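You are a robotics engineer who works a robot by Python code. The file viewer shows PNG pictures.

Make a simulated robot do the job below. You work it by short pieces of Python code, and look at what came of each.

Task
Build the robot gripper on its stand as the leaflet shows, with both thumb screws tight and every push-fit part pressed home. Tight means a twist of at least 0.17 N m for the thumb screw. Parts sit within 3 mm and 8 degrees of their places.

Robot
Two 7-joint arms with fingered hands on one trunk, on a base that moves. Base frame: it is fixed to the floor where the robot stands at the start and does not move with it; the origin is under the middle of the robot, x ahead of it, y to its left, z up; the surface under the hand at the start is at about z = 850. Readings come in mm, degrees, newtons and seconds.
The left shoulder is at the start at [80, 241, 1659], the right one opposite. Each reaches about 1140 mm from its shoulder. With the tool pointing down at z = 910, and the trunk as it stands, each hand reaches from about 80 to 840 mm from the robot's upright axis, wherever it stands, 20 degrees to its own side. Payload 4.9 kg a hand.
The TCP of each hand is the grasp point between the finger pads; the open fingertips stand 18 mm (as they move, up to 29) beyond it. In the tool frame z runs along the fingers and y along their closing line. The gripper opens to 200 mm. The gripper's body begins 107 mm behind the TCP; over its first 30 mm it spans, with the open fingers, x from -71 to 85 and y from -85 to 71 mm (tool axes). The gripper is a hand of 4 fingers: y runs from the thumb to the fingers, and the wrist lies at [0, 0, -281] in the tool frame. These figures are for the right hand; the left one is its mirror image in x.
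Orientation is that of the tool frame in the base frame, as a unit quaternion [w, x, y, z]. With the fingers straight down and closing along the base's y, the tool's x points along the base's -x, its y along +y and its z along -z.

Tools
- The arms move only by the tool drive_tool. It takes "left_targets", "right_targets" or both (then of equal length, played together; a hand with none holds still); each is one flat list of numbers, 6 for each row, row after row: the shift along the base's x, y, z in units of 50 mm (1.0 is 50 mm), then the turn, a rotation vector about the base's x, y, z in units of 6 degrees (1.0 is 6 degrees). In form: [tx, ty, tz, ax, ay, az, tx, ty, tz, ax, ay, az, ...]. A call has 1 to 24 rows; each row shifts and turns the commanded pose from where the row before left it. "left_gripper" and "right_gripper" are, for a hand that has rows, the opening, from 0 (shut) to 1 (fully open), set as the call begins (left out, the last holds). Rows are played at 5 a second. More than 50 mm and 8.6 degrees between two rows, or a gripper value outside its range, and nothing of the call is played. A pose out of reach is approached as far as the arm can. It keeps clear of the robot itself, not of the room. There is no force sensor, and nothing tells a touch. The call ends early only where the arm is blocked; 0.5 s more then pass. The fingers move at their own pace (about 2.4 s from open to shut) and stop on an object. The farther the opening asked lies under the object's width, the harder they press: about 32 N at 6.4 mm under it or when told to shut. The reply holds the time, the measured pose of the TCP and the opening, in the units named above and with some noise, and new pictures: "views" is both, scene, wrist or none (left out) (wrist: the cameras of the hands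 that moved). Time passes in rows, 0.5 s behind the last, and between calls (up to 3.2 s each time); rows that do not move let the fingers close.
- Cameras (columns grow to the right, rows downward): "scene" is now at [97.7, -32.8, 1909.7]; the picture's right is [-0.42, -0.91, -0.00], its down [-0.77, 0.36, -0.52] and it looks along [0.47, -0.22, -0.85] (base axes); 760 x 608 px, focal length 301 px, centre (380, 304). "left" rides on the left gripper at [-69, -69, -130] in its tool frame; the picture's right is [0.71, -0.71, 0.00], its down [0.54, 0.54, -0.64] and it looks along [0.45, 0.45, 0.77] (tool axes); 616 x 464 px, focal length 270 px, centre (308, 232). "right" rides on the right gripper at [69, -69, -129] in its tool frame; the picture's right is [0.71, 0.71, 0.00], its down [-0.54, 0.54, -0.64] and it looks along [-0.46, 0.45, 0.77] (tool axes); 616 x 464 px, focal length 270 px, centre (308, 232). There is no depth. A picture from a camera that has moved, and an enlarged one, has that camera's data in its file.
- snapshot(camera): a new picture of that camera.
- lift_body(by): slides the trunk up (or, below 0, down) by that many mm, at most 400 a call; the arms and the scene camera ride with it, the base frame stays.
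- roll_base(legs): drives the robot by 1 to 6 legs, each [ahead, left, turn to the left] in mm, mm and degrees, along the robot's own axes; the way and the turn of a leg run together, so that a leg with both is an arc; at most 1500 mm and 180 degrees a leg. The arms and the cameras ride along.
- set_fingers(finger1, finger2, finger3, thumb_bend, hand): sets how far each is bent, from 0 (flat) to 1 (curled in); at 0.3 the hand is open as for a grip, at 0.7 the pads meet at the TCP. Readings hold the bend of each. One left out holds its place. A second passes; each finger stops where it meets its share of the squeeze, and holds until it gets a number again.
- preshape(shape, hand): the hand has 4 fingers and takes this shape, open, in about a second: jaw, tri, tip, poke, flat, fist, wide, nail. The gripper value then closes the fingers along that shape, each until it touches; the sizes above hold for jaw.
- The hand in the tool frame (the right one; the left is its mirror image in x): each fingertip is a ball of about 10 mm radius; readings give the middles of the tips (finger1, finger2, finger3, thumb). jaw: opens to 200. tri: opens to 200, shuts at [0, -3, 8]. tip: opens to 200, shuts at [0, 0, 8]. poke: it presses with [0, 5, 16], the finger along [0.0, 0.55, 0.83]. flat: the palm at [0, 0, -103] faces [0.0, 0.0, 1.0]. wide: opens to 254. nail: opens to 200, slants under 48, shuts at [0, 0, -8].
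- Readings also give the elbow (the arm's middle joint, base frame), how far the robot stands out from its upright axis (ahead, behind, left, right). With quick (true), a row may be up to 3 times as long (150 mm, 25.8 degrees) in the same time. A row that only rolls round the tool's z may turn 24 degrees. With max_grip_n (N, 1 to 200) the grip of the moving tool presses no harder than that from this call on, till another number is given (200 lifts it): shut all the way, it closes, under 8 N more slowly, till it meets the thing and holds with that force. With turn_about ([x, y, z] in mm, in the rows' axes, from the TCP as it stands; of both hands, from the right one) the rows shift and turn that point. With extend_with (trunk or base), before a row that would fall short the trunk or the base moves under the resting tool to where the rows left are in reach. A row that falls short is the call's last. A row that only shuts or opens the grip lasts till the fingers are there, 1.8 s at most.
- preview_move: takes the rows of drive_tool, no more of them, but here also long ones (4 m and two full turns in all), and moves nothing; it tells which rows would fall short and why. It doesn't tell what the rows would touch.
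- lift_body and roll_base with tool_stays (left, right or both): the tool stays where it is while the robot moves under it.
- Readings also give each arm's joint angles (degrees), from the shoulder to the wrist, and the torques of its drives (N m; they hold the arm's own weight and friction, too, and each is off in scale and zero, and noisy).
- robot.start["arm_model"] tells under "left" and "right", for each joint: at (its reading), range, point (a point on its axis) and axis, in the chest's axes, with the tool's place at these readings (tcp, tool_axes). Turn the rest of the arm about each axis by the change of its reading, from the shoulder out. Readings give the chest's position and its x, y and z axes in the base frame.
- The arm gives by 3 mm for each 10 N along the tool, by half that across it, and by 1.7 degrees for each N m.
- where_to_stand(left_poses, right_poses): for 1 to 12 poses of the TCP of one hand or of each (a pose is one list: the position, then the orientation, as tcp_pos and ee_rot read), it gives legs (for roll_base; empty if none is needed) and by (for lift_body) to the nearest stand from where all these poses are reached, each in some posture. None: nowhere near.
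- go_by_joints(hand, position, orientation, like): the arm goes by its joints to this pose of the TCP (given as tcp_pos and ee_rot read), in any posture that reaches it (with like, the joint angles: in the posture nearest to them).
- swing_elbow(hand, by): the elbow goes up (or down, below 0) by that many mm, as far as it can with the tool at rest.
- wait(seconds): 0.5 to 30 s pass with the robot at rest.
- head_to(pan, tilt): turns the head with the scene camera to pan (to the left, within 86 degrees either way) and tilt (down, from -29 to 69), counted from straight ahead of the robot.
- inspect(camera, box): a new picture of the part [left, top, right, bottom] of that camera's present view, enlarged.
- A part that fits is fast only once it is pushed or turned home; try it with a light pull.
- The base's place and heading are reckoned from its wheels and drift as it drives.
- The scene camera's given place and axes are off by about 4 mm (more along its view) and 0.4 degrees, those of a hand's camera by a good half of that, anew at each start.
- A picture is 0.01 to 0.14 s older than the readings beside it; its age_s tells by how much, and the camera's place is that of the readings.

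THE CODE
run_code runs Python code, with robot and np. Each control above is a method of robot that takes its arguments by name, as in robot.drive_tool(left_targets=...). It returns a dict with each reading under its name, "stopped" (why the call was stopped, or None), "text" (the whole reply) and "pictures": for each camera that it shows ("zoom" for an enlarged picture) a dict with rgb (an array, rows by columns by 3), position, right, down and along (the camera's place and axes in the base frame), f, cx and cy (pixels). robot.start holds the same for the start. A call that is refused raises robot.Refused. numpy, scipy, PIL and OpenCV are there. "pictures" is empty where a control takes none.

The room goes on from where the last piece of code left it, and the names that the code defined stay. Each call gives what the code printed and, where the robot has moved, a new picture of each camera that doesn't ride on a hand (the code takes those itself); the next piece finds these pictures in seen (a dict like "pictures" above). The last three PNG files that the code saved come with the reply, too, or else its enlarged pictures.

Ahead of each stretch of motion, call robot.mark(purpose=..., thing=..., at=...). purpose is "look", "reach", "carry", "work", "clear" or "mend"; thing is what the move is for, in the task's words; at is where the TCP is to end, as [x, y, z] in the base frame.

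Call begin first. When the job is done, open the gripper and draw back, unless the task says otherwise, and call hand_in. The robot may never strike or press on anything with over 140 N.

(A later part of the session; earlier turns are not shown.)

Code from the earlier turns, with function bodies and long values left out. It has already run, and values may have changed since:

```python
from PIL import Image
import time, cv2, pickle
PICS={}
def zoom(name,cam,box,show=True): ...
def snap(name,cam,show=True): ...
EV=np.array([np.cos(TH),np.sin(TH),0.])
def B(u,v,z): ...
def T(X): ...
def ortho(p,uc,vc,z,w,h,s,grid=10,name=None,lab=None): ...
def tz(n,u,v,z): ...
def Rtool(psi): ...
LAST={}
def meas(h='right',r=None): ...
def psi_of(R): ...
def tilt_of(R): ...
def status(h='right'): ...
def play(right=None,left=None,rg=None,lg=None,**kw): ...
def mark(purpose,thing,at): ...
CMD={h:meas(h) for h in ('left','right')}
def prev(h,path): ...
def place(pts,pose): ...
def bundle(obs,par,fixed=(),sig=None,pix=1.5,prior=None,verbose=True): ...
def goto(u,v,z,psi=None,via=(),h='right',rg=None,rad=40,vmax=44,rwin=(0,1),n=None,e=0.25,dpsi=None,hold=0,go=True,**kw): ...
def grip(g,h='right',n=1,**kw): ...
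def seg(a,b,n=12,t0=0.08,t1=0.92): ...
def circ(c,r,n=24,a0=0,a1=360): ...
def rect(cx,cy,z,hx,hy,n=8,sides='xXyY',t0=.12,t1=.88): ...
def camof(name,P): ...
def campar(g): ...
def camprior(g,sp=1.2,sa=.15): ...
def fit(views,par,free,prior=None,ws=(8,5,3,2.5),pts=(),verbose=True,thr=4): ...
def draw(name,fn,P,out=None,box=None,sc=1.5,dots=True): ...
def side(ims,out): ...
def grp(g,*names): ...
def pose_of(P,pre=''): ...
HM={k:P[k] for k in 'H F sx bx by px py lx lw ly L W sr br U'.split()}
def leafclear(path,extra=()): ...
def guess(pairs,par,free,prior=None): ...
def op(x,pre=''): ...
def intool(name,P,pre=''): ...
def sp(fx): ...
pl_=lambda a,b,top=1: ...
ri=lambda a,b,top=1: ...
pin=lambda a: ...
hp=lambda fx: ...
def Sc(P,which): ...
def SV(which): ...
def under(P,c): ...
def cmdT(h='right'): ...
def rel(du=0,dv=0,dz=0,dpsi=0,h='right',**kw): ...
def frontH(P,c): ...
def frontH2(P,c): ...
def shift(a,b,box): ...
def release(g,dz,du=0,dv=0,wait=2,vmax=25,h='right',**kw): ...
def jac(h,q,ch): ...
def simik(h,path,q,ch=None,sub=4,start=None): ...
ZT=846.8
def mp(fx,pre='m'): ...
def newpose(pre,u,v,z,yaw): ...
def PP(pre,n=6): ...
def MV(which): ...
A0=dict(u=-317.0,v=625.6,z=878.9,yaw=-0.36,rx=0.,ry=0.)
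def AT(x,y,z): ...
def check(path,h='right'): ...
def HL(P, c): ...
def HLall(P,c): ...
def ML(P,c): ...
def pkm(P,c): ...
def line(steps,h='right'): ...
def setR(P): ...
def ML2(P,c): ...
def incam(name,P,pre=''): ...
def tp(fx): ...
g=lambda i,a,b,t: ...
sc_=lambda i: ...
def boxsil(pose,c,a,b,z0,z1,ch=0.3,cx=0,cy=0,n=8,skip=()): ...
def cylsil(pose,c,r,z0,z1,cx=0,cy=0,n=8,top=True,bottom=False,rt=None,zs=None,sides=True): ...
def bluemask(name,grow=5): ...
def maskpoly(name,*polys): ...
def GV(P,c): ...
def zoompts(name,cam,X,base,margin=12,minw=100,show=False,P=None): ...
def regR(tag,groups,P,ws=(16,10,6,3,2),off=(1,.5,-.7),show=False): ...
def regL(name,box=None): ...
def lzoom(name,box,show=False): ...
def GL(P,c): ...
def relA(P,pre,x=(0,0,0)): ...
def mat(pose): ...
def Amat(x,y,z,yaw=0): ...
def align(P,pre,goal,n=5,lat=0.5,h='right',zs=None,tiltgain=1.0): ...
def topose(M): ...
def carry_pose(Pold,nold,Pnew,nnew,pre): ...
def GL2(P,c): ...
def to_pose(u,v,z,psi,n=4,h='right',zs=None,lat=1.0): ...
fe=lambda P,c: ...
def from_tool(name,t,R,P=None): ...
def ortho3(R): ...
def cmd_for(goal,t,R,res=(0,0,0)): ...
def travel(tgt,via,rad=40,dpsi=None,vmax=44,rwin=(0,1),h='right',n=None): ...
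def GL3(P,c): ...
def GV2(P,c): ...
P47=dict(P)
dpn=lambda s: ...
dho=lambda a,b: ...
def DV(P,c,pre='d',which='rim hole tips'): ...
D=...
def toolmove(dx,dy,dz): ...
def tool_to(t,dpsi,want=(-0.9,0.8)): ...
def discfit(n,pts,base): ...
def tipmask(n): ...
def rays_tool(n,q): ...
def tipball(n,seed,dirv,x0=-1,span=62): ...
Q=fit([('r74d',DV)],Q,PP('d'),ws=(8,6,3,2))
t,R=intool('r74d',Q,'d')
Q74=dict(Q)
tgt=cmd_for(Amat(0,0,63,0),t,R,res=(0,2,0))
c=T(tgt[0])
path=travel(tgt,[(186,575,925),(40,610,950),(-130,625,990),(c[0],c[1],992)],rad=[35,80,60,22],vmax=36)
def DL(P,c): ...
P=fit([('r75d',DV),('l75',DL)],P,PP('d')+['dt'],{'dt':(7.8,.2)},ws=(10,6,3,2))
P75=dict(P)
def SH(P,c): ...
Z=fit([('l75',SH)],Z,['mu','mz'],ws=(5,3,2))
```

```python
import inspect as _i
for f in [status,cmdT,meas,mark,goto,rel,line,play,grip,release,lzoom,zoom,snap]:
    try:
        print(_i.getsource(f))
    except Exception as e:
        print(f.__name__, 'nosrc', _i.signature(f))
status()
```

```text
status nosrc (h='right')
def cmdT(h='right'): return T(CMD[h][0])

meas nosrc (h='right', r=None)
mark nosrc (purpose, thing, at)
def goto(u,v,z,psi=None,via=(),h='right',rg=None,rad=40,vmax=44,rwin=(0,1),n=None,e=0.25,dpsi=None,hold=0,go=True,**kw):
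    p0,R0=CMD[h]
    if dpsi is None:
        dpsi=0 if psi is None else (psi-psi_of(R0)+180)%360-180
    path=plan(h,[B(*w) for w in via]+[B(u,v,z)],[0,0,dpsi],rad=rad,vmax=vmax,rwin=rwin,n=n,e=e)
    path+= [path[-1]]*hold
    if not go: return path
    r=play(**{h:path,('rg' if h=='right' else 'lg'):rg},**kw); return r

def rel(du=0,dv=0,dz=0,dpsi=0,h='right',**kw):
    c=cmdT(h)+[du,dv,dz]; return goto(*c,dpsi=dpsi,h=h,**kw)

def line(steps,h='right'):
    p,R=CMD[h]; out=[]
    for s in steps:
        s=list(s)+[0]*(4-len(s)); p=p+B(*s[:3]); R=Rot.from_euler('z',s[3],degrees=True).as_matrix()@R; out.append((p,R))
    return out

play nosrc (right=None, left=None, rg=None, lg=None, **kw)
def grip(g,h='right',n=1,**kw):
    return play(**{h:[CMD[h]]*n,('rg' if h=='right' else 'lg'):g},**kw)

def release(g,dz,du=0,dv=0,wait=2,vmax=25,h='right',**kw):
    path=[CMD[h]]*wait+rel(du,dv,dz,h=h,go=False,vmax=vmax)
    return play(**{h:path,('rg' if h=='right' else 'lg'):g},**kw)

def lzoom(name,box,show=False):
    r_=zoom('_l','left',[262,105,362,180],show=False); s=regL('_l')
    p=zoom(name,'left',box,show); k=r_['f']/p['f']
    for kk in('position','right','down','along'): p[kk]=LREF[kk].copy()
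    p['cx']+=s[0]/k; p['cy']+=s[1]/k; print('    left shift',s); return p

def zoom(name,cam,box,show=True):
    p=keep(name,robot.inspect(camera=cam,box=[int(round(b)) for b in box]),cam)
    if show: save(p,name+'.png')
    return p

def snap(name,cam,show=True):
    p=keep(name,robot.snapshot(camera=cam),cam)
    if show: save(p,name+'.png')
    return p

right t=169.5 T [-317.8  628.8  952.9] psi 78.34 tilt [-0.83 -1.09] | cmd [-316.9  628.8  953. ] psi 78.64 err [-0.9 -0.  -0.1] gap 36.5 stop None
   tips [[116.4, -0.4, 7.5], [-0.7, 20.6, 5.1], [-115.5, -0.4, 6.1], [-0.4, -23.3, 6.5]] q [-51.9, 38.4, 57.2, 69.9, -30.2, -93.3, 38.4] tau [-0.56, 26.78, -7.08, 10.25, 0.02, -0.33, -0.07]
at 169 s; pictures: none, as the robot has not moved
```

```python
p=lzoom('l80',[262,105,362,180],show=True)
p=zoom('r80','right',[200,120,420,285])
p=zoom('s80','scene',[230,180,420,332])
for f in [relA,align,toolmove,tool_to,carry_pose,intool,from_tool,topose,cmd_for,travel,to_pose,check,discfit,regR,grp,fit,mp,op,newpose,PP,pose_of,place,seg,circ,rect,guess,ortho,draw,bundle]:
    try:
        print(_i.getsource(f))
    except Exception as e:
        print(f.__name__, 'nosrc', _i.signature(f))
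```

```text
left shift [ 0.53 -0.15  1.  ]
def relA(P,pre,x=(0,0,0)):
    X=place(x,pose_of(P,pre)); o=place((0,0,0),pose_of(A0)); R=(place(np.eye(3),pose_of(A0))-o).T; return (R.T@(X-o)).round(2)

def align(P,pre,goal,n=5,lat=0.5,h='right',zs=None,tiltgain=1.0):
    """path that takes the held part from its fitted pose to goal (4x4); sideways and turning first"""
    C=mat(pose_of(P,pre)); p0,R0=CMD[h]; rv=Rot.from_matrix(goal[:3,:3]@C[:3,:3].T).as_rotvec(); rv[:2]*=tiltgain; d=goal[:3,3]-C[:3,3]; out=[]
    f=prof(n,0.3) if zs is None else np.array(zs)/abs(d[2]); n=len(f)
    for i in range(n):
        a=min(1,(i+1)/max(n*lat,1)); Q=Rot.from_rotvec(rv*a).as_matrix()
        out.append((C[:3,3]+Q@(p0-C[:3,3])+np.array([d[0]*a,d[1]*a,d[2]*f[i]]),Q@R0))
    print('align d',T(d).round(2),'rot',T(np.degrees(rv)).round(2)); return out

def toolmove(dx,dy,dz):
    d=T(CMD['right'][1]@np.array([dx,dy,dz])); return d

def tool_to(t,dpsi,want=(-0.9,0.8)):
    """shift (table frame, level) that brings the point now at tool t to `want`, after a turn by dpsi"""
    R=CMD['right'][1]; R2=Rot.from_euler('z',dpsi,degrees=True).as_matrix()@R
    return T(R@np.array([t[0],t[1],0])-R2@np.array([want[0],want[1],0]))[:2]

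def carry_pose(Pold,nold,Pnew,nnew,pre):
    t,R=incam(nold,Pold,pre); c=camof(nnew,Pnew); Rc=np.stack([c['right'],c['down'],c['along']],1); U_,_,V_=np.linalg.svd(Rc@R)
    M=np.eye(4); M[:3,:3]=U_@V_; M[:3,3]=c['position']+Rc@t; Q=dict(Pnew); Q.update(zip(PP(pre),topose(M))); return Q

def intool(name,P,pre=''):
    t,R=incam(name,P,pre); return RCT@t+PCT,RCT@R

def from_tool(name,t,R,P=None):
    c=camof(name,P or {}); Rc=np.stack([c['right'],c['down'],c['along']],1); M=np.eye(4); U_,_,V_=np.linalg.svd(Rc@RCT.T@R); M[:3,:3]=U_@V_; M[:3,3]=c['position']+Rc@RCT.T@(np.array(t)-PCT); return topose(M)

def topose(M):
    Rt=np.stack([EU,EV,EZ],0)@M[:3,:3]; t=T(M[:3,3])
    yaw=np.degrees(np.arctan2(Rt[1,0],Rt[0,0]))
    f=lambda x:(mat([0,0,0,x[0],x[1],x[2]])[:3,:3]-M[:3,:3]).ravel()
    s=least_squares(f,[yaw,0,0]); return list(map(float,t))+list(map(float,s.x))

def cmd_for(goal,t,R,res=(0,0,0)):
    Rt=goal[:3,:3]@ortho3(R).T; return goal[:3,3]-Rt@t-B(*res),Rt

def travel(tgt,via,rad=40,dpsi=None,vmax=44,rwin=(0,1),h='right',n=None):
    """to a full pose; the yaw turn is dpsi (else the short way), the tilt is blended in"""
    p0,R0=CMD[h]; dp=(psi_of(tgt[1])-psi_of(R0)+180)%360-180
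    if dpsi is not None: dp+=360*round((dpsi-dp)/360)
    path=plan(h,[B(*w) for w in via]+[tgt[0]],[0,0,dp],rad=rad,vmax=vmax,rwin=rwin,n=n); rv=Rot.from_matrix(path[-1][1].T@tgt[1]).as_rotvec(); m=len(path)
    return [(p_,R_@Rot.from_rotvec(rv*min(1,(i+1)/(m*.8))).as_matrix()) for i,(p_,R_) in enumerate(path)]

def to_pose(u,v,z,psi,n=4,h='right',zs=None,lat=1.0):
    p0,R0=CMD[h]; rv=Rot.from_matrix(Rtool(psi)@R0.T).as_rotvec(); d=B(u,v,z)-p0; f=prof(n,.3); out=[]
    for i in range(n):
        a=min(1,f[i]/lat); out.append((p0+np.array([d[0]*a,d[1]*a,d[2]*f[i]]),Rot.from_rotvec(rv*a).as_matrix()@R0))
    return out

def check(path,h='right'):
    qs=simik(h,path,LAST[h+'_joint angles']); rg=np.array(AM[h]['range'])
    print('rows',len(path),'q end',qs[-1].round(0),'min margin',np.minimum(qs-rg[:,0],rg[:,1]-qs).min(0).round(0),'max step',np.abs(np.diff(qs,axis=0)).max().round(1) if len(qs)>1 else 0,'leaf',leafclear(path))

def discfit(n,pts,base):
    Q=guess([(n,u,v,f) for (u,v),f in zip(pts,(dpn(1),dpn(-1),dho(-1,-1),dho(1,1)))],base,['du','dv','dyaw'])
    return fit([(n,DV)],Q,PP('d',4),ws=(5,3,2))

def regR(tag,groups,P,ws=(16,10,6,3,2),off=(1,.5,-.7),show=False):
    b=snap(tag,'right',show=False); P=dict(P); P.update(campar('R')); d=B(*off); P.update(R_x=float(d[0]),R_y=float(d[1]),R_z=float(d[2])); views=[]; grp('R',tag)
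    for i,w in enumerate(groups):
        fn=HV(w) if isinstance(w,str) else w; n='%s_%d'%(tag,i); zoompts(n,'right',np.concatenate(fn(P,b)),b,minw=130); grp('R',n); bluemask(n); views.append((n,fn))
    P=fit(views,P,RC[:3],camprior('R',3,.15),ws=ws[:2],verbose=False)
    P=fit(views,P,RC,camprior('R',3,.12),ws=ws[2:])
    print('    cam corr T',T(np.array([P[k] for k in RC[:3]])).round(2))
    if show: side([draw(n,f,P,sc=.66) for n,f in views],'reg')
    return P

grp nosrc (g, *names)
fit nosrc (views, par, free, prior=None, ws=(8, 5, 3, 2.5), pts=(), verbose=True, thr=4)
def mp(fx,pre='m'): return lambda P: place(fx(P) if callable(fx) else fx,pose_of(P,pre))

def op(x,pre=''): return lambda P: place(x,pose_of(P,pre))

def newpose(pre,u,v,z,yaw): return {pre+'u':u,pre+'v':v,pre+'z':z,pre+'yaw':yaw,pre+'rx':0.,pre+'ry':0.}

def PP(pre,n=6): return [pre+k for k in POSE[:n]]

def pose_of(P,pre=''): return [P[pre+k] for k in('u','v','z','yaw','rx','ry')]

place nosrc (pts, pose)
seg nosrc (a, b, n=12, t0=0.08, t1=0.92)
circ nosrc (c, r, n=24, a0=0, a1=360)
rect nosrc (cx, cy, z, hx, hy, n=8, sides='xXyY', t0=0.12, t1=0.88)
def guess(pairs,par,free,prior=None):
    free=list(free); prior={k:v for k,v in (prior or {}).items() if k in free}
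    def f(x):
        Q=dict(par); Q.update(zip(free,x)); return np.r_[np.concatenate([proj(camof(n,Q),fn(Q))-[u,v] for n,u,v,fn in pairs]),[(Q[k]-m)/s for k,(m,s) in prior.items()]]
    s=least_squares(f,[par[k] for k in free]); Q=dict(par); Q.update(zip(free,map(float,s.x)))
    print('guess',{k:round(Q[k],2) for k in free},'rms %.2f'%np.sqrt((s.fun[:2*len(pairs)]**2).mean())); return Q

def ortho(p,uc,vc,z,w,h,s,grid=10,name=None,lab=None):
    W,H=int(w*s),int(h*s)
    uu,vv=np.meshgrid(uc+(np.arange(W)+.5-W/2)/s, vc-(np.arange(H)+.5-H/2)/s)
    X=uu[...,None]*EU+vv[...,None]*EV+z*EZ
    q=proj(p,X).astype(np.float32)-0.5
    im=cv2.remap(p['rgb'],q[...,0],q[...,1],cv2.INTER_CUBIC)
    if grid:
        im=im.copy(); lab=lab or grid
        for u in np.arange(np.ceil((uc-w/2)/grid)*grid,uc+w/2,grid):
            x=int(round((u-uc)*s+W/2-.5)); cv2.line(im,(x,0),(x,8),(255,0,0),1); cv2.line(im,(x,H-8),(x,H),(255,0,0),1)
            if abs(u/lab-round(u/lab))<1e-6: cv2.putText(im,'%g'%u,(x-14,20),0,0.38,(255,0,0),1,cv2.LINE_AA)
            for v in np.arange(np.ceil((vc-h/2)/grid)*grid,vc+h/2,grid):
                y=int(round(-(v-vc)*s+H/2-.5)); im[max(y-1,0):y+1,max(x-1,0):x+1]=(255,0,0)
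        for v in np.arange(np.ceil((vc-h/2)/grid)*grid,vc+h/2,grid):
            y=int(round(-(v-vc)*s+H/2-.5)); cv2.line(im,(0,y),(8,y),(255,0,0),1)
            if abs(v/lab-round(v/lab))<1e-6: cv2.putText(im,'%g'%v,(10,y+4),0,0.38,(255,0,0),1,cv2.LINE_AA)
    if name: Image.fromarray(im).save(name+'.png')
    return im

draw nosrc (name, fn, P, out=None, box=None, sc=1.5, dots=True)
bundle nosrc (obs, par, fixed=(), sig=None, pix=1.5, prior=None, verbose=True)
at 169 s; pictures: l80.png, r80.png, s80.png
```

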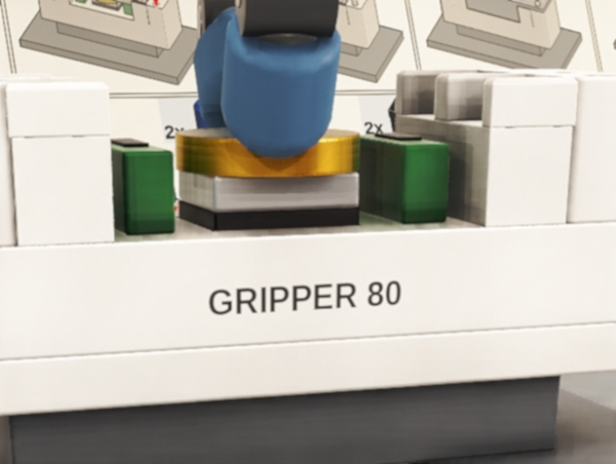

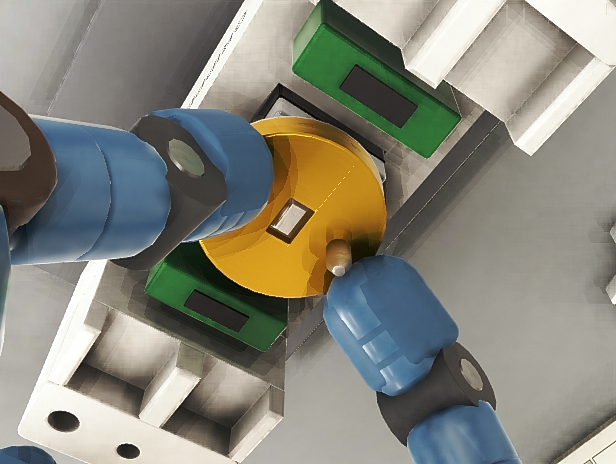

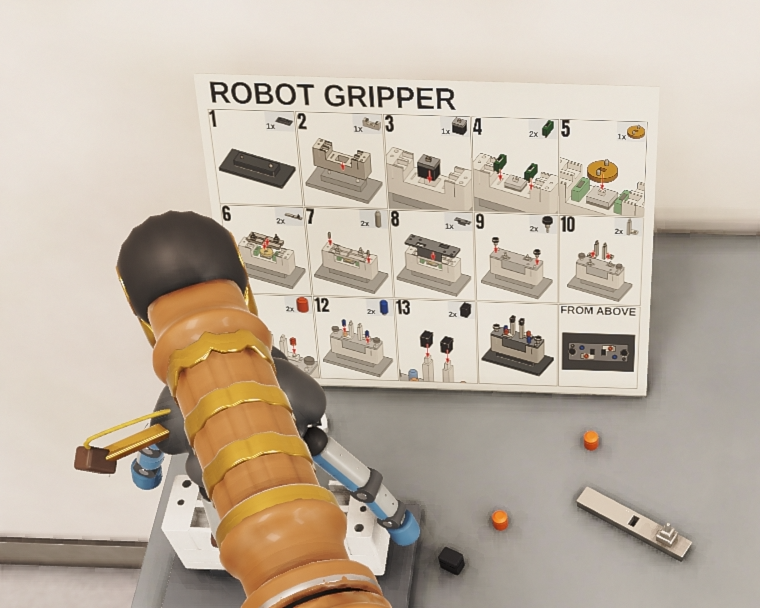

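```python
mark('work','crank disc',(-316.9,628.8,946))
r=play(right=line([(0,0,-2.5),(0,0,-2.5),(0,0,-2),(0,0,0)]))
status()
p=lzoom('l81',[262,105,362,180],show=True)
p=zoom('r81','right',[235,150,385,263])
```

```text
right t=170.3 T [-318.1  629.   952.5] psi 78.34 tilt [-0.9  -1.18] | cmd [-316.9  628.8  946. ] psi 78.64 err [-1.2  0.2  6.5] gap 36.4 stop None
   tips [[116.4, -0.4, 7.5], [-0.7, 20.6, 5.1], [-115.5, -0.4, 6.1], [-0.4, -23.3, 6.5]] q [-51.6, 38.6, 57.0, 69.4, -30.1, -93.0, 38.5] tau [-0.06, 20.08, -4.23, 4.27, 0.01, 0.11, -0.03]
    left shift [-2.29  1.73  1.  ]
at 170 s; pictures: scene, l81.png, r81.png
```

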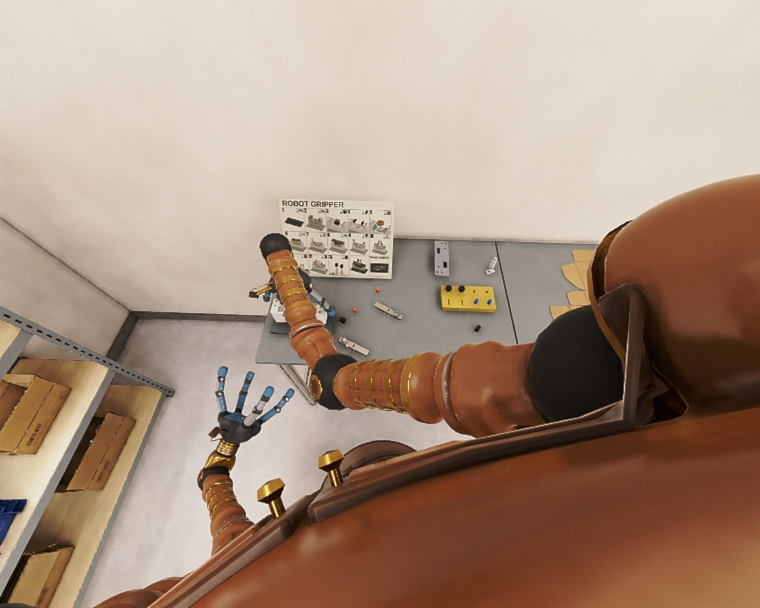

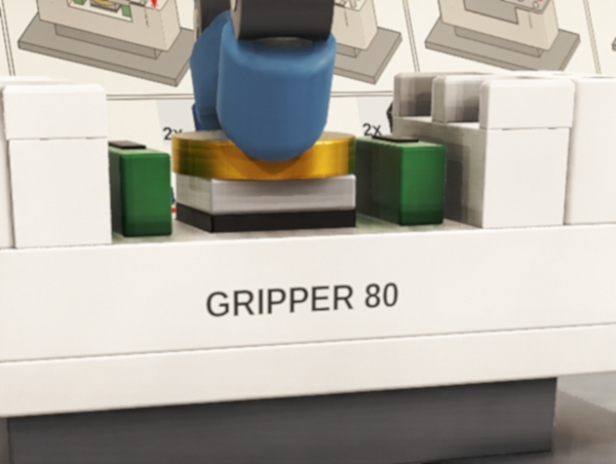

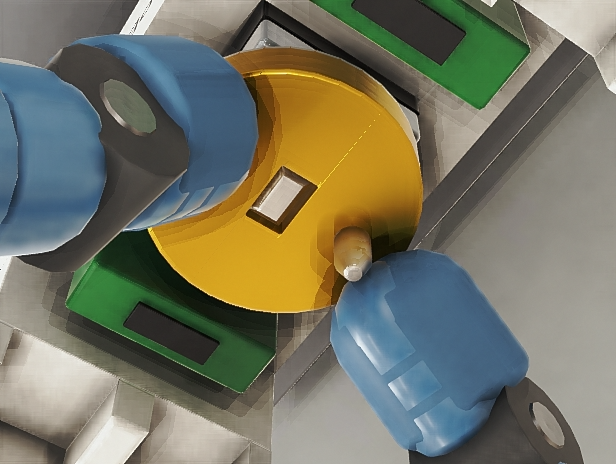

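```python
P=regR('r82',['smp bgp','smm bgm'],P75,show=True)
zoom('r82d','right',[235,150,385,263],show=False); grp('R','r82d'); bluemask('r82d')
P['dz']=926.2
lzoom('l82',[262,105,362,180]); bluemask('l82')
P=fit([('r82d',DV),('l82',DL)],P,PP('d',4),ws=(10,6,3,2))
print(relA(P,'d'),P['dyaw'])
side([draw('r82d',DV,P,sc=1),draw('l82',DL,P,sc=1)],'d82')
P82=P
```

```text
R_x=0.63(0.25), R_y=-1.89(0.22), R_z=-1.56(0.23), R_a=-0.11(0.09), R_b=0.09(0.09), R_c=0.04(0.03)
    ['r82_0 40/40 med 0.23', 'r82_1 40/40 med 0.25']
    cam corr T [ 1.39  1.42 -1.56]
    left shift [-2.29  1.73  1.  ]
du=-316.68(0.05), dv=626.51(0.05), dz=926.69(0.07), dyaw=-0.87(0.41)
    ['r82d 55/80 med 0.32', 'l82 50/58 med 0.60']
[ 0.31  0.91 47.79] -0.8739866661023534
at 170 s; pictures: reg.png, d82.png
```

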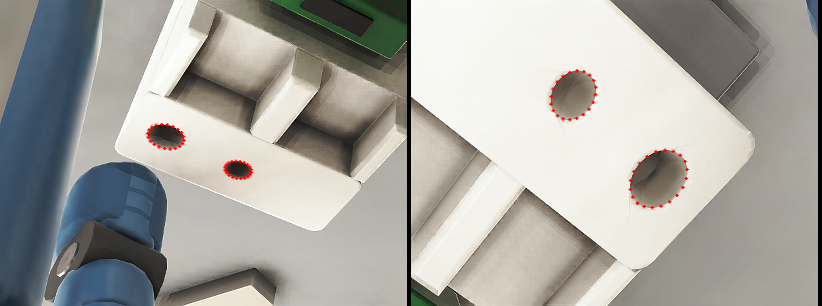

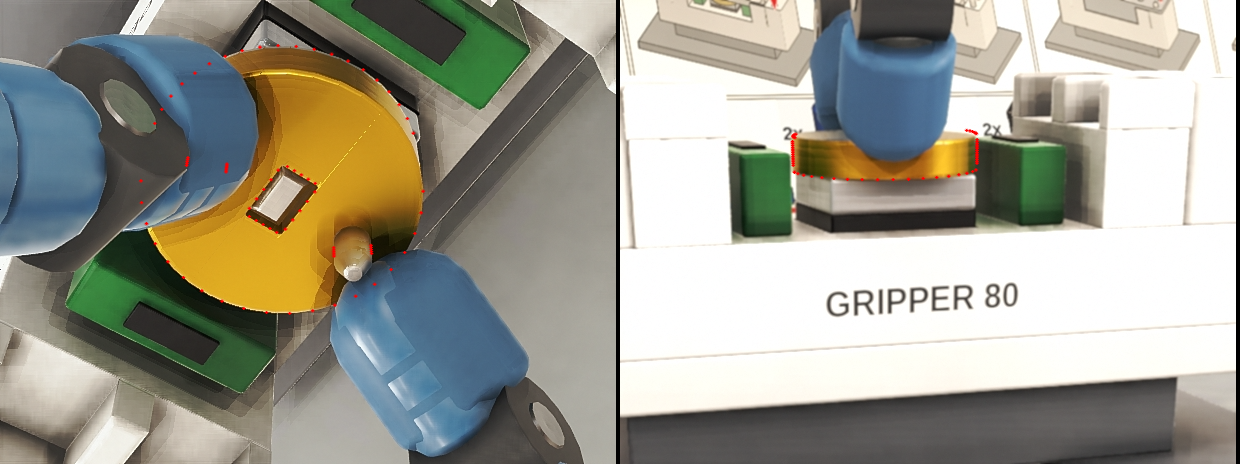

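```python
p=snap('r83','right')
side([PICS[n]['rgb'] for n in ('r1_sl','r2_sl')],'old_sl')
side([PICS[n]['rgb'] for n in ('r0c','l24')],'old_sl2')
```

```text
at 170 s; pictures: r83.png, old_sl.png, old_sl2.png
```

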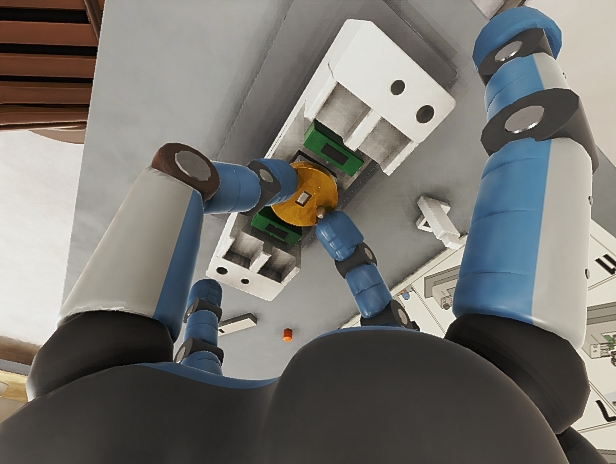

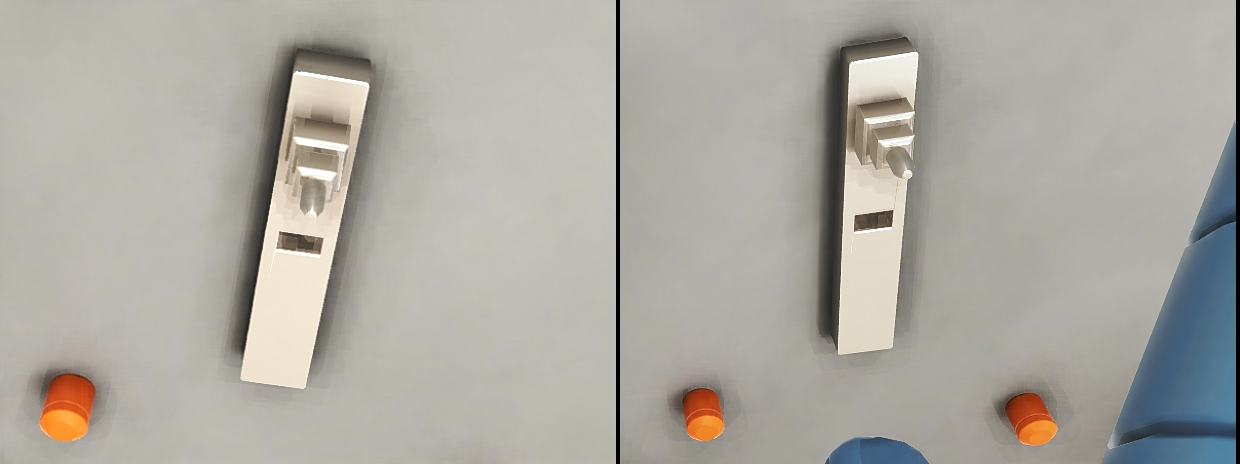

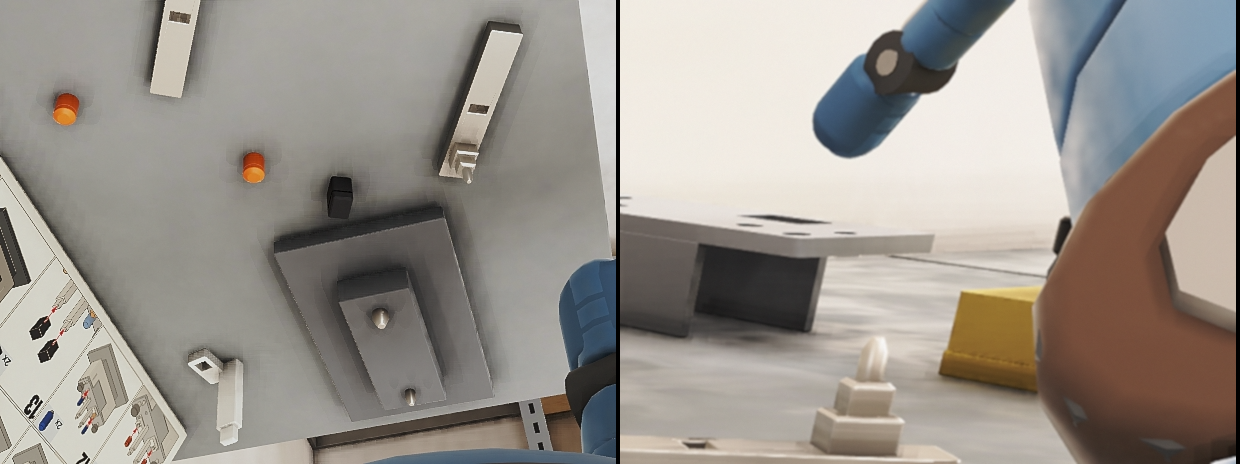

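```python
SM=dict(sa=60,sb=10,st=8,sp=33,a1=7,b1=8,z1=16,a2=5,b2=5,z2=24,z3=35,spr=3,ka=3.4,kb=7,kx=0.)
def sp(fx,pre='s'): return lambda P: place(fx(P),pose_of(P,pre))
Q=dict(SM); Q.update(newpose('s',-5,672,ZT,-30))
pairs=[]
def add(n,lst):
    for (u,v),f in lst: pairs.append((n,u,v,sp(f)))
# picture right = +y of slider? (post end at +x, nearest to the camera)
def L(s): return [lambda P:(P['sa'],-s*P['sb'],P['st']),lambda P:(P['sa'],s*P['sb'],P['st']),lambda P:(-P['sa'],-s*P['sb'],P['st']),lambda P:(-P['sa'],s*P['sb'],P['st']),
  lambda P:(P['kx']+P['ka'],-s*P['kb'],P['st']),lambda P:(P['kx']+P['ka'],s*P['kb'],P['st']),lambda P:(P['kx']-P['ka'],-s*P['kb'],P['st']),lambda P:(P['kx']-P['ka'],s*P['kb'],P['st']),
  lambda P:(P['sp']+P['a1'],-s*P['b1'],P['z1']),lambda P:(P['sp']+P['a1'],s*P['b1'],P['z1']),lambda P:(P['sp']+P['a2'],-s*P['b2'],P['z2']),lambda P:(P['sp']+P['a2'],s*P['b2'],P['z2']),lambda P:(P['sp'],0,P['z3'])]
add('r1_sl',zip([(293,71),(369,84),(241,379),(305,388),(279,232),(324,237),(276,249),(321,255),(294,137),(348,143),(298,167),(335,171),(311,213)],L(-1)))
add('r2_sl',zip([(229,62),(298,52),(218,354),(272,348),(234,214),(273,209),(235,231),(273,226),(246,119),(295,113),(261,142),(294,137),(288,173)],L(-1)))
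for n in('r1_sl','r2_sl','l24','r0c'): print(n,T(np.array(PICS[n]['position'])).round(0),PICS[n]['f'])
Q=guess(pairs,Q,['su','sv','syaw','sz','sa','sb','sp','b1','z1','b2','z2','z3','ka','kb','kx'])
Image.fromarray(cv2.resize(PICS['l24']['rgb'][300:464,100:380],None,fx=4,fy=4,interpolation=cv2.INTER_CUBIC)).save('l24z.png')
side([cv2.resize(PICS['r1_sl']['rgb'][30:280,220:400],None,fx=3.4,fy=3.4,interpolation=cv2.INTER_CUBIC),cv2.resize(PICS['r2_sl']['rgb'][20:270,170:350],None,fx=3.4,fy=3.4,interpolation=cv2.INTER_CUBIC)],'slz')
```

```text
r1_sl [ 275.  530. 1180.] 1665.5
r2_sl [ 214.  640. 1114.] 1003.6
l24 [-460.  224.  966.] 2281.0
r0c [ 277.  530. 1309.] 965.0
guess {'su': -7.29, 'sv': 671.99, 'syaw': -29.72, 'sz': 843.62, 'sa': 58.34, 'sb': 9.53, 'sp': 36.85, 'b1': 6.83, 'z1': 15.93, 'b2': 4.58, 'z2': 24.89, 'z3': 35.33, 'ka': 3.37, 'kb': 6.09, 'kx': 0.05} rms 1.01
at 170 s; pictures: l24z.png, slz.png
```

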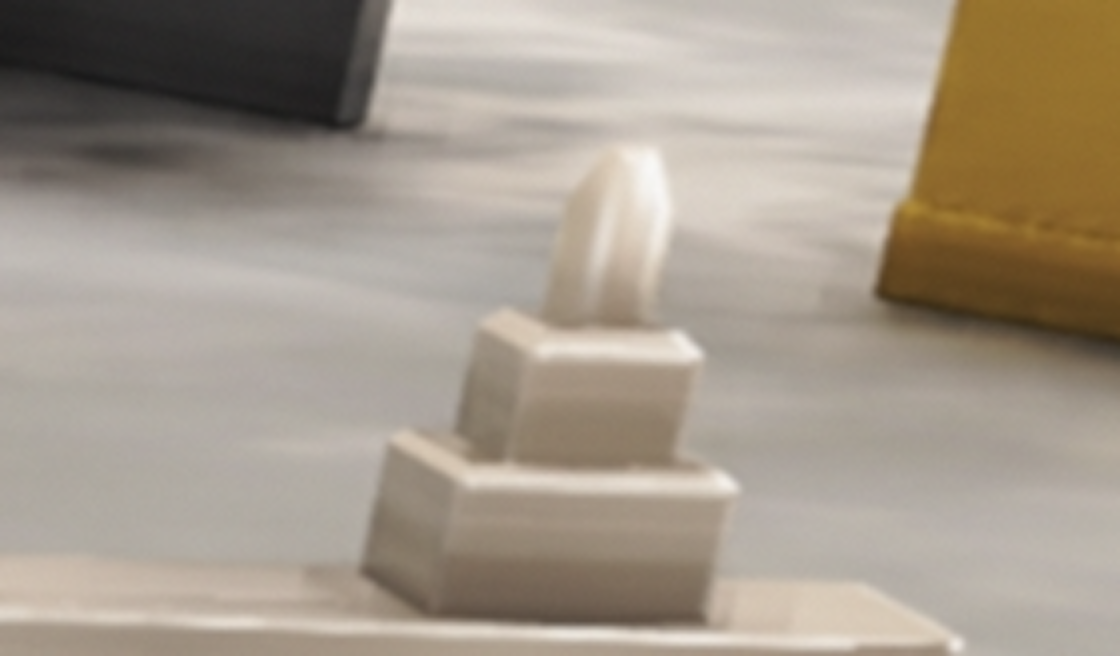

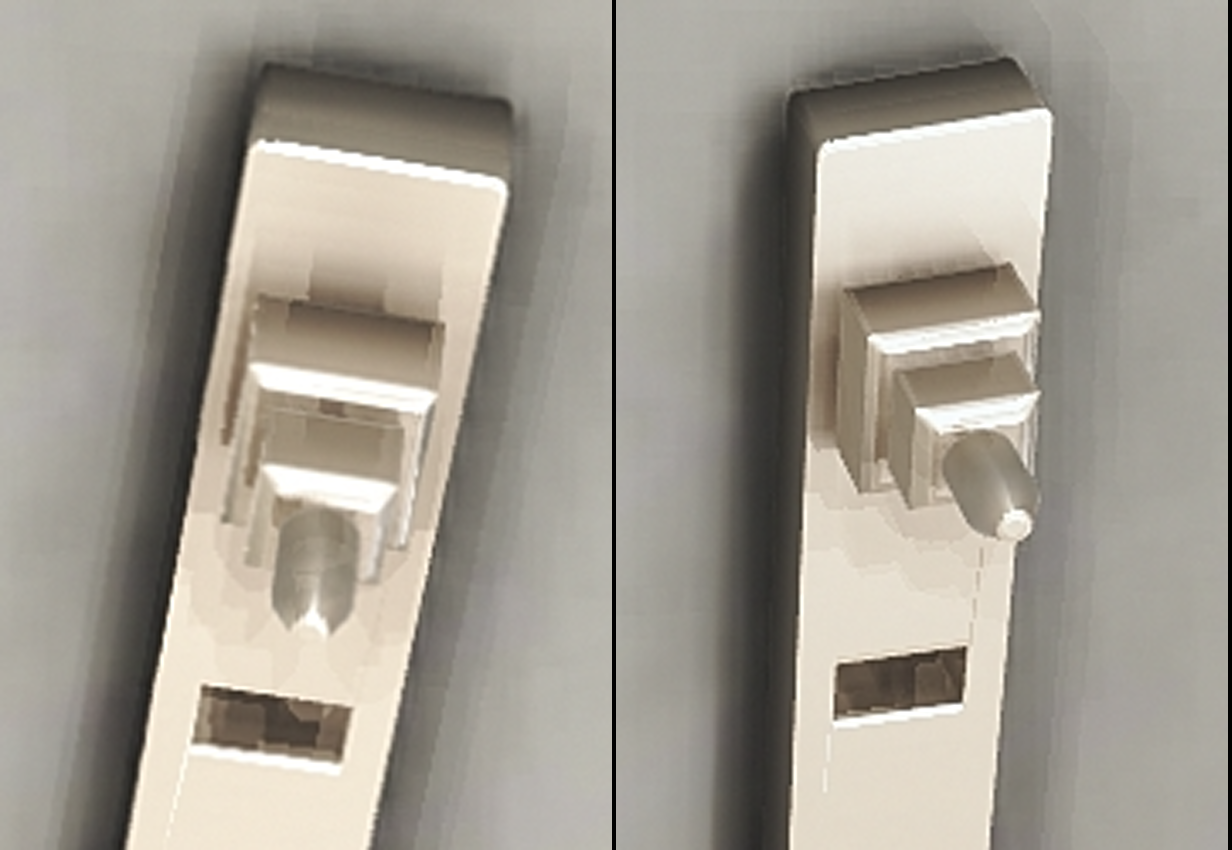

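```python
pairs=[]
def addz(n,lst,o,k):
    for (u,v),f in lst: pairs.append((n,o[0]+u/k,o[1]+v/k,sp(f)))
b1=lambda sx,sy,z:(lambda P:(P['sp']+sx*P['a1'],sy*P['b1'],P['st'] if z==0 else P['z1']-P['c1']))
b2=lambda sx,sy,z:(lambda P:(P['sp']+sx*P['a2'],sy*P['b2'],P['z1'] if z==0 else P['z2']-P['c1']))
bd=lambda sx,sy,z:(lambda P:(sx*P['sa'],sy*P['sb'],P['st']-.3 if z else 0.3))
sk=lambda sx,sy:(lambda P:(P['kx']+sx*P['ka'],sy*P['kb'],P['st']))
tip=lambda P:(P['sp'],0,P['z3'])
addz('l24',[((440,612),b1(-1,-1,0)),((710,622),b1(1,-1,0)),((362,575),b1(-1,1,0)),((455,492),b1(-1,-1,1)),((738,495),b1(1,-1,1)),((388,445),b1(-1,1,1)),
 ((503,462),b2(-1,-1,0)),((675,458),b2(1,-1,0)),((527,362),b2(-1,-1,1)),((705,360),b2(1,-1,1)),((478,322),b2(-1,1,1)),((637,147),tip),((962,646),bd(1,-1,1)),((865,583),bd(1,1,1))],(100,300),4)
addz('r1_sl',[((248,141),bd(1,1,1)),((510,180),bd(1,-1,1)),((262,62),bd(1,1,0)),((516,100),bd(1,-1,0)),((258,295),b1(1,1,0)),((446,322),b1(1,-1,0)),((248,362),b1(1,1,1)),((438,390),b1(1,-1,1)),((262,463),b2(1,1,1)),((400,483),b2(1,-1,1)),((312,628),tip),
 ((203,685),sk(1,1)),((353,707),sk(1,-1)),((191,748),sk(-1,1)),((343,767),sk(-1,-1))],(220,30),3.4)
addz('r2_sl',[((816-616,143),bd(1,1,1)),((1052-616,106),bd(1,-1,1)),((786-616,92),bd(1,1,0)),((1018-616,55),bd(1,-1,0)),((843-616,288),b1(1,1,0)),((1008-616,263),b1(1,-1,0)),((868-616,335),b1(1,1,1)),((1040-616,310),b1(1,-1,1)),((860-616,492),b1(-1,1,0)),((895-616,373),b2(1,1,0)),((1020-616,354),b2(1,-1,0)),((915-616,408),b2(1,1,1)),((1040-616,391),b2(1,-1,1)),((1015-616,523),tip),
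 ((835-616,664),sk(1,1)),((968-616,646),sk(1,-1)),((834-616,722),sk(-1,1)),((966-616,704),sk(-1,-1))],(170,20),3.4)
add('r1_sl',[((241,379),bd(-1,1,1)),((305,388),bd(-1,-1,1))]); add('r2_sl',[((218,354),bd(-1,1,1)),((272,348),bd(-1,-1,1))])
Q['c1']=1.2
Q.update(campar('G1'),**campar('G2')); grp('G1','l24'); grp('G2','r1_sl'); Q['sz']=ZT
pr={}; pr.update(camprior('G1',4,.4)); pr.update(camprior('G2',3,.3))
Q=guess(pairs,Q,['su','sv','syaw','sa','sb','st','sp','a1','b1','z1','a2','b2','z2','z3','ka','kb','kx']+list(campar('G1'))+list(campar('G2')),pr)
```

```text
guess {'su': -3.3, 'sv': 671.41, 'syaw': -29.76, 'sa': 57.42, 'sb': 9.45, 'st': 10.42, 'sp': 35.18, 'a1': 8.3, 'b1': 6.83, 'z1': 19.23, 'a2': 5.1, 'b2': 4.99, 'z2': 26.66, 'z3': 36.87, 'ka': 3.39, 'kb': 6.0, 'kx': 0.03, 'G1_x': -2.33, 'G1_y': 4.18, 'G1_z': 2.14, 'G1_a': -0.05, 'G1_b': 0.11, 'G1_c': -0.05, 'G2_x': 0.83, 'G2_y': -1.02, 'G2_z': 2.07, 'G2_a': 0.0, 'G2_b': 0.06, 'G2_c': -0.04} rms 1.55
at 170 s; pictures: none, as the robot has not moved
```

```python
SM={k:round(Q[k],2) for k in SM}; SM['c1']=1.2; S1=[Q['su'],Q['sv'],Q['syaw']]
zoom('r84a','right',[290,10,470,180],show=False); zoom('r84b','right',[190,200,330,310],show=False); grp('R','r84a','r84b')
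ims=[]
for n,uc in(('r84b',-317+62),('r84a',-317-62)):
    c=dict(camof(n,P82)); c['rgb']=PICS[n]['rgb']
    ims.append(ortho(c,uc,625.6,878.9+68.5,64,70,9.5,grid=5,lab=10))
side(ims[::-1],'chan')
zoom('s84','scene',[325,275,425,365])
lzoom('l84',[318,108,358,138],show=True)
```

```text
left shift [-2.29  1.73  1.  ]
at 170 s; pictures: chan.png, s84.png, l84.png
```

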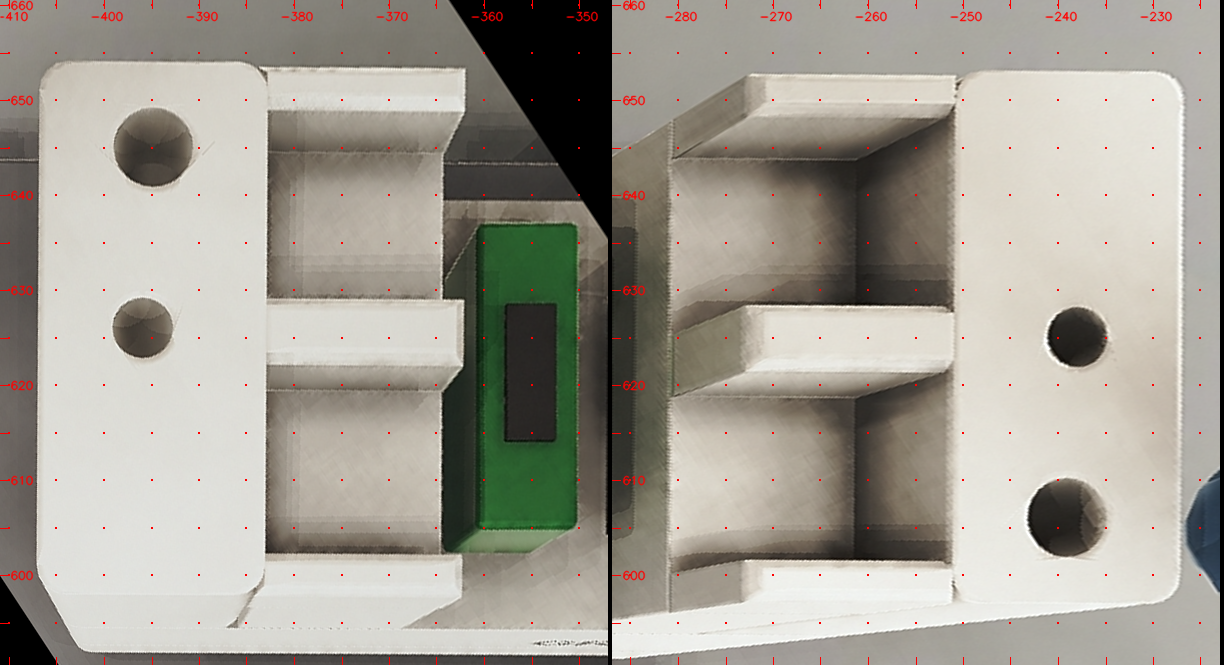

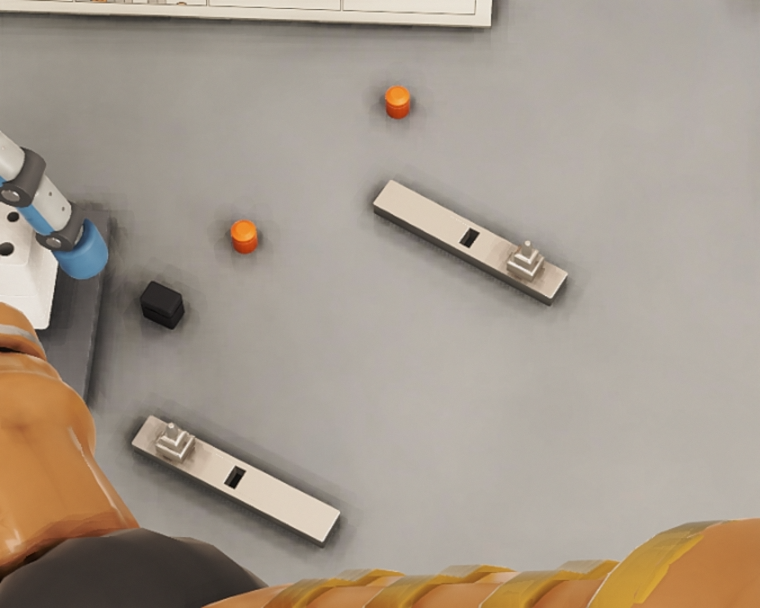

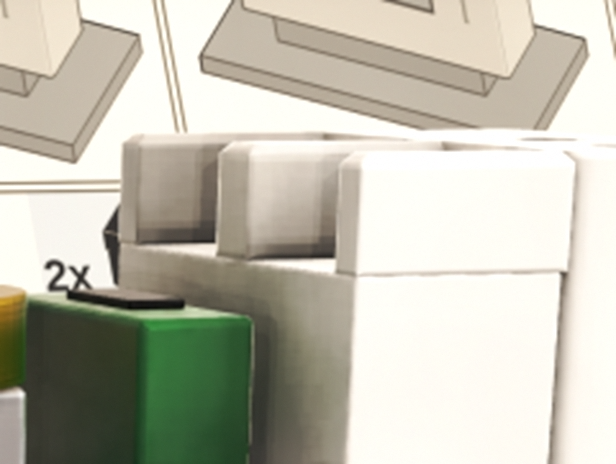

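```python
def onplane(c,u,v,X0,n):
    d=np.array(c['along'])+(u-c['cx'])/c['f']*np.array(c['right'])+(v-c['cy'])/c['f']*np.array(c['down']); o=np.array(c['position']); return o+d*((X0-o)@n)/(d@n)
def XA(X):
    o=place((0,0,0),pose_of(A0)); R=(place(np.eye(3),pose_of(A0))-o).T; return (R.T@(X-o)).round(2)
c=camof('l84',P82); X0=place((0,-27.5,0),pose_of(A0))
for uv in((400,273),(400,153),(540,270),(355,274)): print(uv,XA(onplane(c,*uv,X0,EV)))
for uv in((374,203),(390,180),(551,297),(568,273),(469,237),(132,440),(150,416),(323,539),(340,512),(235,477)): print(uv,tz('s84',*uv,ZT+10.2))
print(tz('s84',398,95,ZT+13),tz('s84',244,230,ZT+13))
post=np.array(S1[:2])+35.2*np.array([np.cos(np.radians(S1[2])),np.sin(np.radians(S1[2]))]); print(post)
c0=cmdT()
path=line([(0,0,5),(0,0,2),(0,0,0)])
st=CMD['right']; CMD['right']=path[-1]
tgt=(B(post[0],post[1],910),Rtool(150.2))
p2=travel(tgt,[(c0[0],c0[1],996),(-170,635,992),(post[0]-15,post[1],945)],rad=30,rwin=(0.18,0.85)); CMD['right']=st
path+=p2; check(path); print([T(p).round(0).tolist()+[round(psi_of(R))] for p,R in path])
```

```text
(400, 273) [ 49.33 -27.19  58.26]
(400, 153) [ 48.57 -27.19  68.54]
(540, 270) [ 64.02 -27.1   58.28]
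(355, 274) [ 44.68 -27.22  58.25]
(374, 203) [-60.4 695.1 857. ]
(390, 180) [-52.  710.7 857. ]
(551, 297) [ 39.7 637.9 857. ]
(568, 273) [ 49.2 653.4 857. ]
(469, 237) [ -6.2 674.6 857. ]
(132, 440) [-181.8  544.1  857. ]
(150, 416) [-173.7  558.3  857. ]
(323, 539) [-77.7 492.  857. ]
(340, 512) [-69.8 507.2 857. ]
(235, 477) [-125.7  524.9  857. ]
[-49.5 767.6 859.8] [-132.3  673.1  859.8]
[ 27.2577724  653.93670427]
rows 18 q end [ -39.    9.   54.   97.   -7. -103.  -50.] min margin [ 54.  75.  90.  47. 133.   6. 122.] max step 9.6 leaf 103.3
[[-317.0, 629.0, 951.0, 79], [-317.0, 629.0, 953.0, 79], [-317.0, 629.0, 953.0, 79], [-317.0, 629.0, 961.0, 79], [-315.0, 629.0, 978.0, 79], [-294.0, 630.0, 993.0, 79], [-262.0, 631.0, 995.0, 84], [-229.0, 633.0, 994.0, 92], [-196.0, 634.0, 993.0, 101], [-164.0, 636.0, 989.0, 109], [-132.0, 639.0, 982.0, 117], [-100.0, 642.0, 974.0, 125], [-68.0, 646.0, 966.0, 133], [-36.0, 649.0, 958.0, 141], [-5.0, 652.0, 948.0, 148], [14.0, 654.0, 932.0, 150], [24.0, 654.0, 918.0, 150], [27.0, 654.0, 910.0, 150]]
at 170 s; pictures: none, as the robot has not moved
```

```python
c0=cmdT()
mark('clear','crank disc',(c0[0],c0[1],975))
r=play(right=line([(0,0,5),(0,0,2),(0,0,0),(0,0,8),(0,0,14)]),rg=0.28); status()
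mark('reach','slider',(post[0],post[1],885.5))
p2=travel(tgt,[(c0[0]+10,c0[1],997),(-170,635,992),(post[0]-15,post[1],945)],rad=30,rwin=(0.1,0.85)); check(p2)
r=play(right=p2,rg=0.17); status()
snap('r85','right'); zoom('r85z','right',[215,110,435,275])
```

```text
right t=171.8 T [-317.9  629.2  975.9] psi 78.34 tilt [-0.83 -1.09] | cmd [-316.9  628.8  975. ] psi 78.64 err [-1.   0.4  0.9] gap 55.6 stop None
   tips [[144.8, 0.0, -12.5], [0.4, 38.4, 8.4], [-144.9, 0.4, -10.7], [-0.5, -38.1, 9.1]] q [-52.2, 38.8, 56.5, 72.5, -30.3, -96.0, 38.0] tau [0.08, 26.74, -7.48, 9.57, -0.14, -0.33, -0.07]
rows 13 q end [ -39.    8.   54.   97.   -7. -102.  -50.] min margin [ 54.  74.  91.  47. 134.   7. 122.] max step 10.1 leaf 102.9
right t=175.6 T [ 27.1 654.9 910.7] psi 150.03 tilt [0.   0.11] | cmd [ 27.3 653.9 910. ] psi 150.20 err [-0.1  1.   0.7] gap 33.3 stop None
   tips [[144.4, -0.6, -10.5], [0.7, 25.9, 7.8], [-144.9, 0.4, -10.7], [-0.2, -25.8, 7.8]] q [-37.9, 8.1, 52.6, 96.9, -6.6, -101.5, -48.8] tau [-0.33, 12.71, -1.33, 11.77, -0.29, -0.23, 0.02]
at 176 s; pictures: scene, r85.png, r85z.png
```

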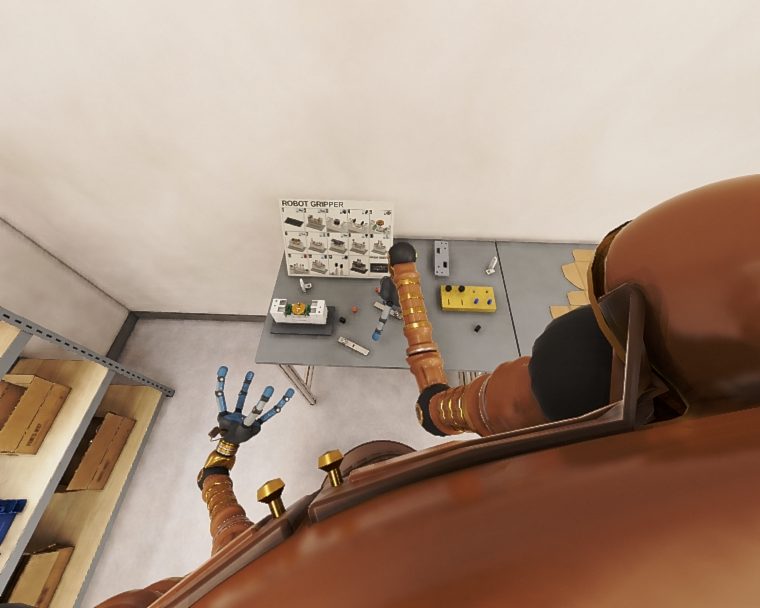

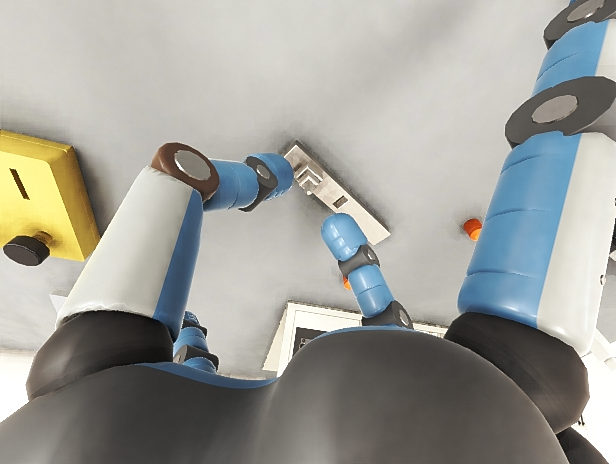

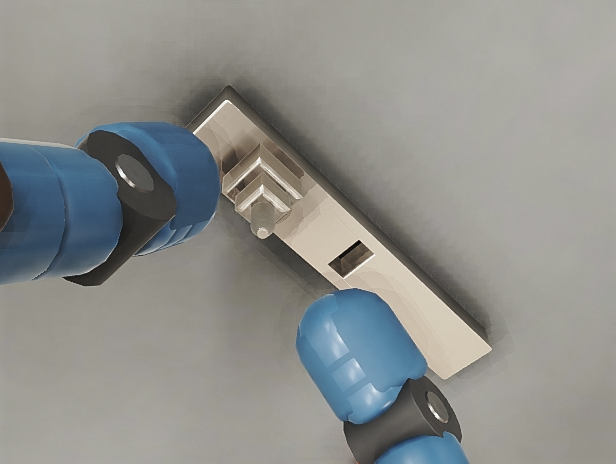

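```python
def SV(P,c,pre='s',which='body slot post'):
    ps=pose_of(P,pre); out=[]
    if 'body' in which:
        out+=[place(x,ps) for x in rect(0,0,P['st']-.15,P['sa'],P['sb'],14)]
    if 'slot' in which: out+=[place(x,ps) for x in rect(P['kx'],0,P['st'],P['ka'],P['kb'],5)]
    if 'post' in which:
        out+=[place(x,ps) for x in rect(P['sp'],0,P['z1']-P['c1'],P['a1'],P['b1'],5)]
    return out
zoom('r85y','right',[270,130,400,250],show=False); bluemask('r85y'); bluemask('r85z')
P=dict(SM); P.update(newpose('s',S1[0],S1[1],ZT,S1[2]))
P=guess([('r85z',224,100,sp(bd(1,-1,1))),('r85z',492,349,sp(bd(-1,-1,1))),('r85z',444,379,sp(bd(-1,1,1))),('r85z',262,234,sp(tip)),('r85z',358,240,sp(sk(1,-1))),('r85z',343,279,sp(sk(-1,1)))],P,['su','sv','syaw'])
P=fit([('r85y',lambda P,c:SV(P,c,which='body slot'))],P,['su','sv','syaw','sa','sb','ka','kb'],ws=(5,3,2))
draw('r85y',SV,P,out='f85',sc=2)
zoom('s85','scene',[283,228,350,258])
zoom('s85b','scene',[345,250,395,280])
```

```text
guess {'su': -4.76, 'sv': 670.95, 'syaw': -29.4} rms 1.07
su=-5.15(0.05), sv=670.87(0.05), syaw=-29.83(0.13), sa=58.07(0.05), sb=9.53(0.06), ka=3.38(0.09), kb=5.93(0.07)
    ['r85y 63/76 med 0.22']
at 176 s; pictures: f85.png, s85.png, s85b.png
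```

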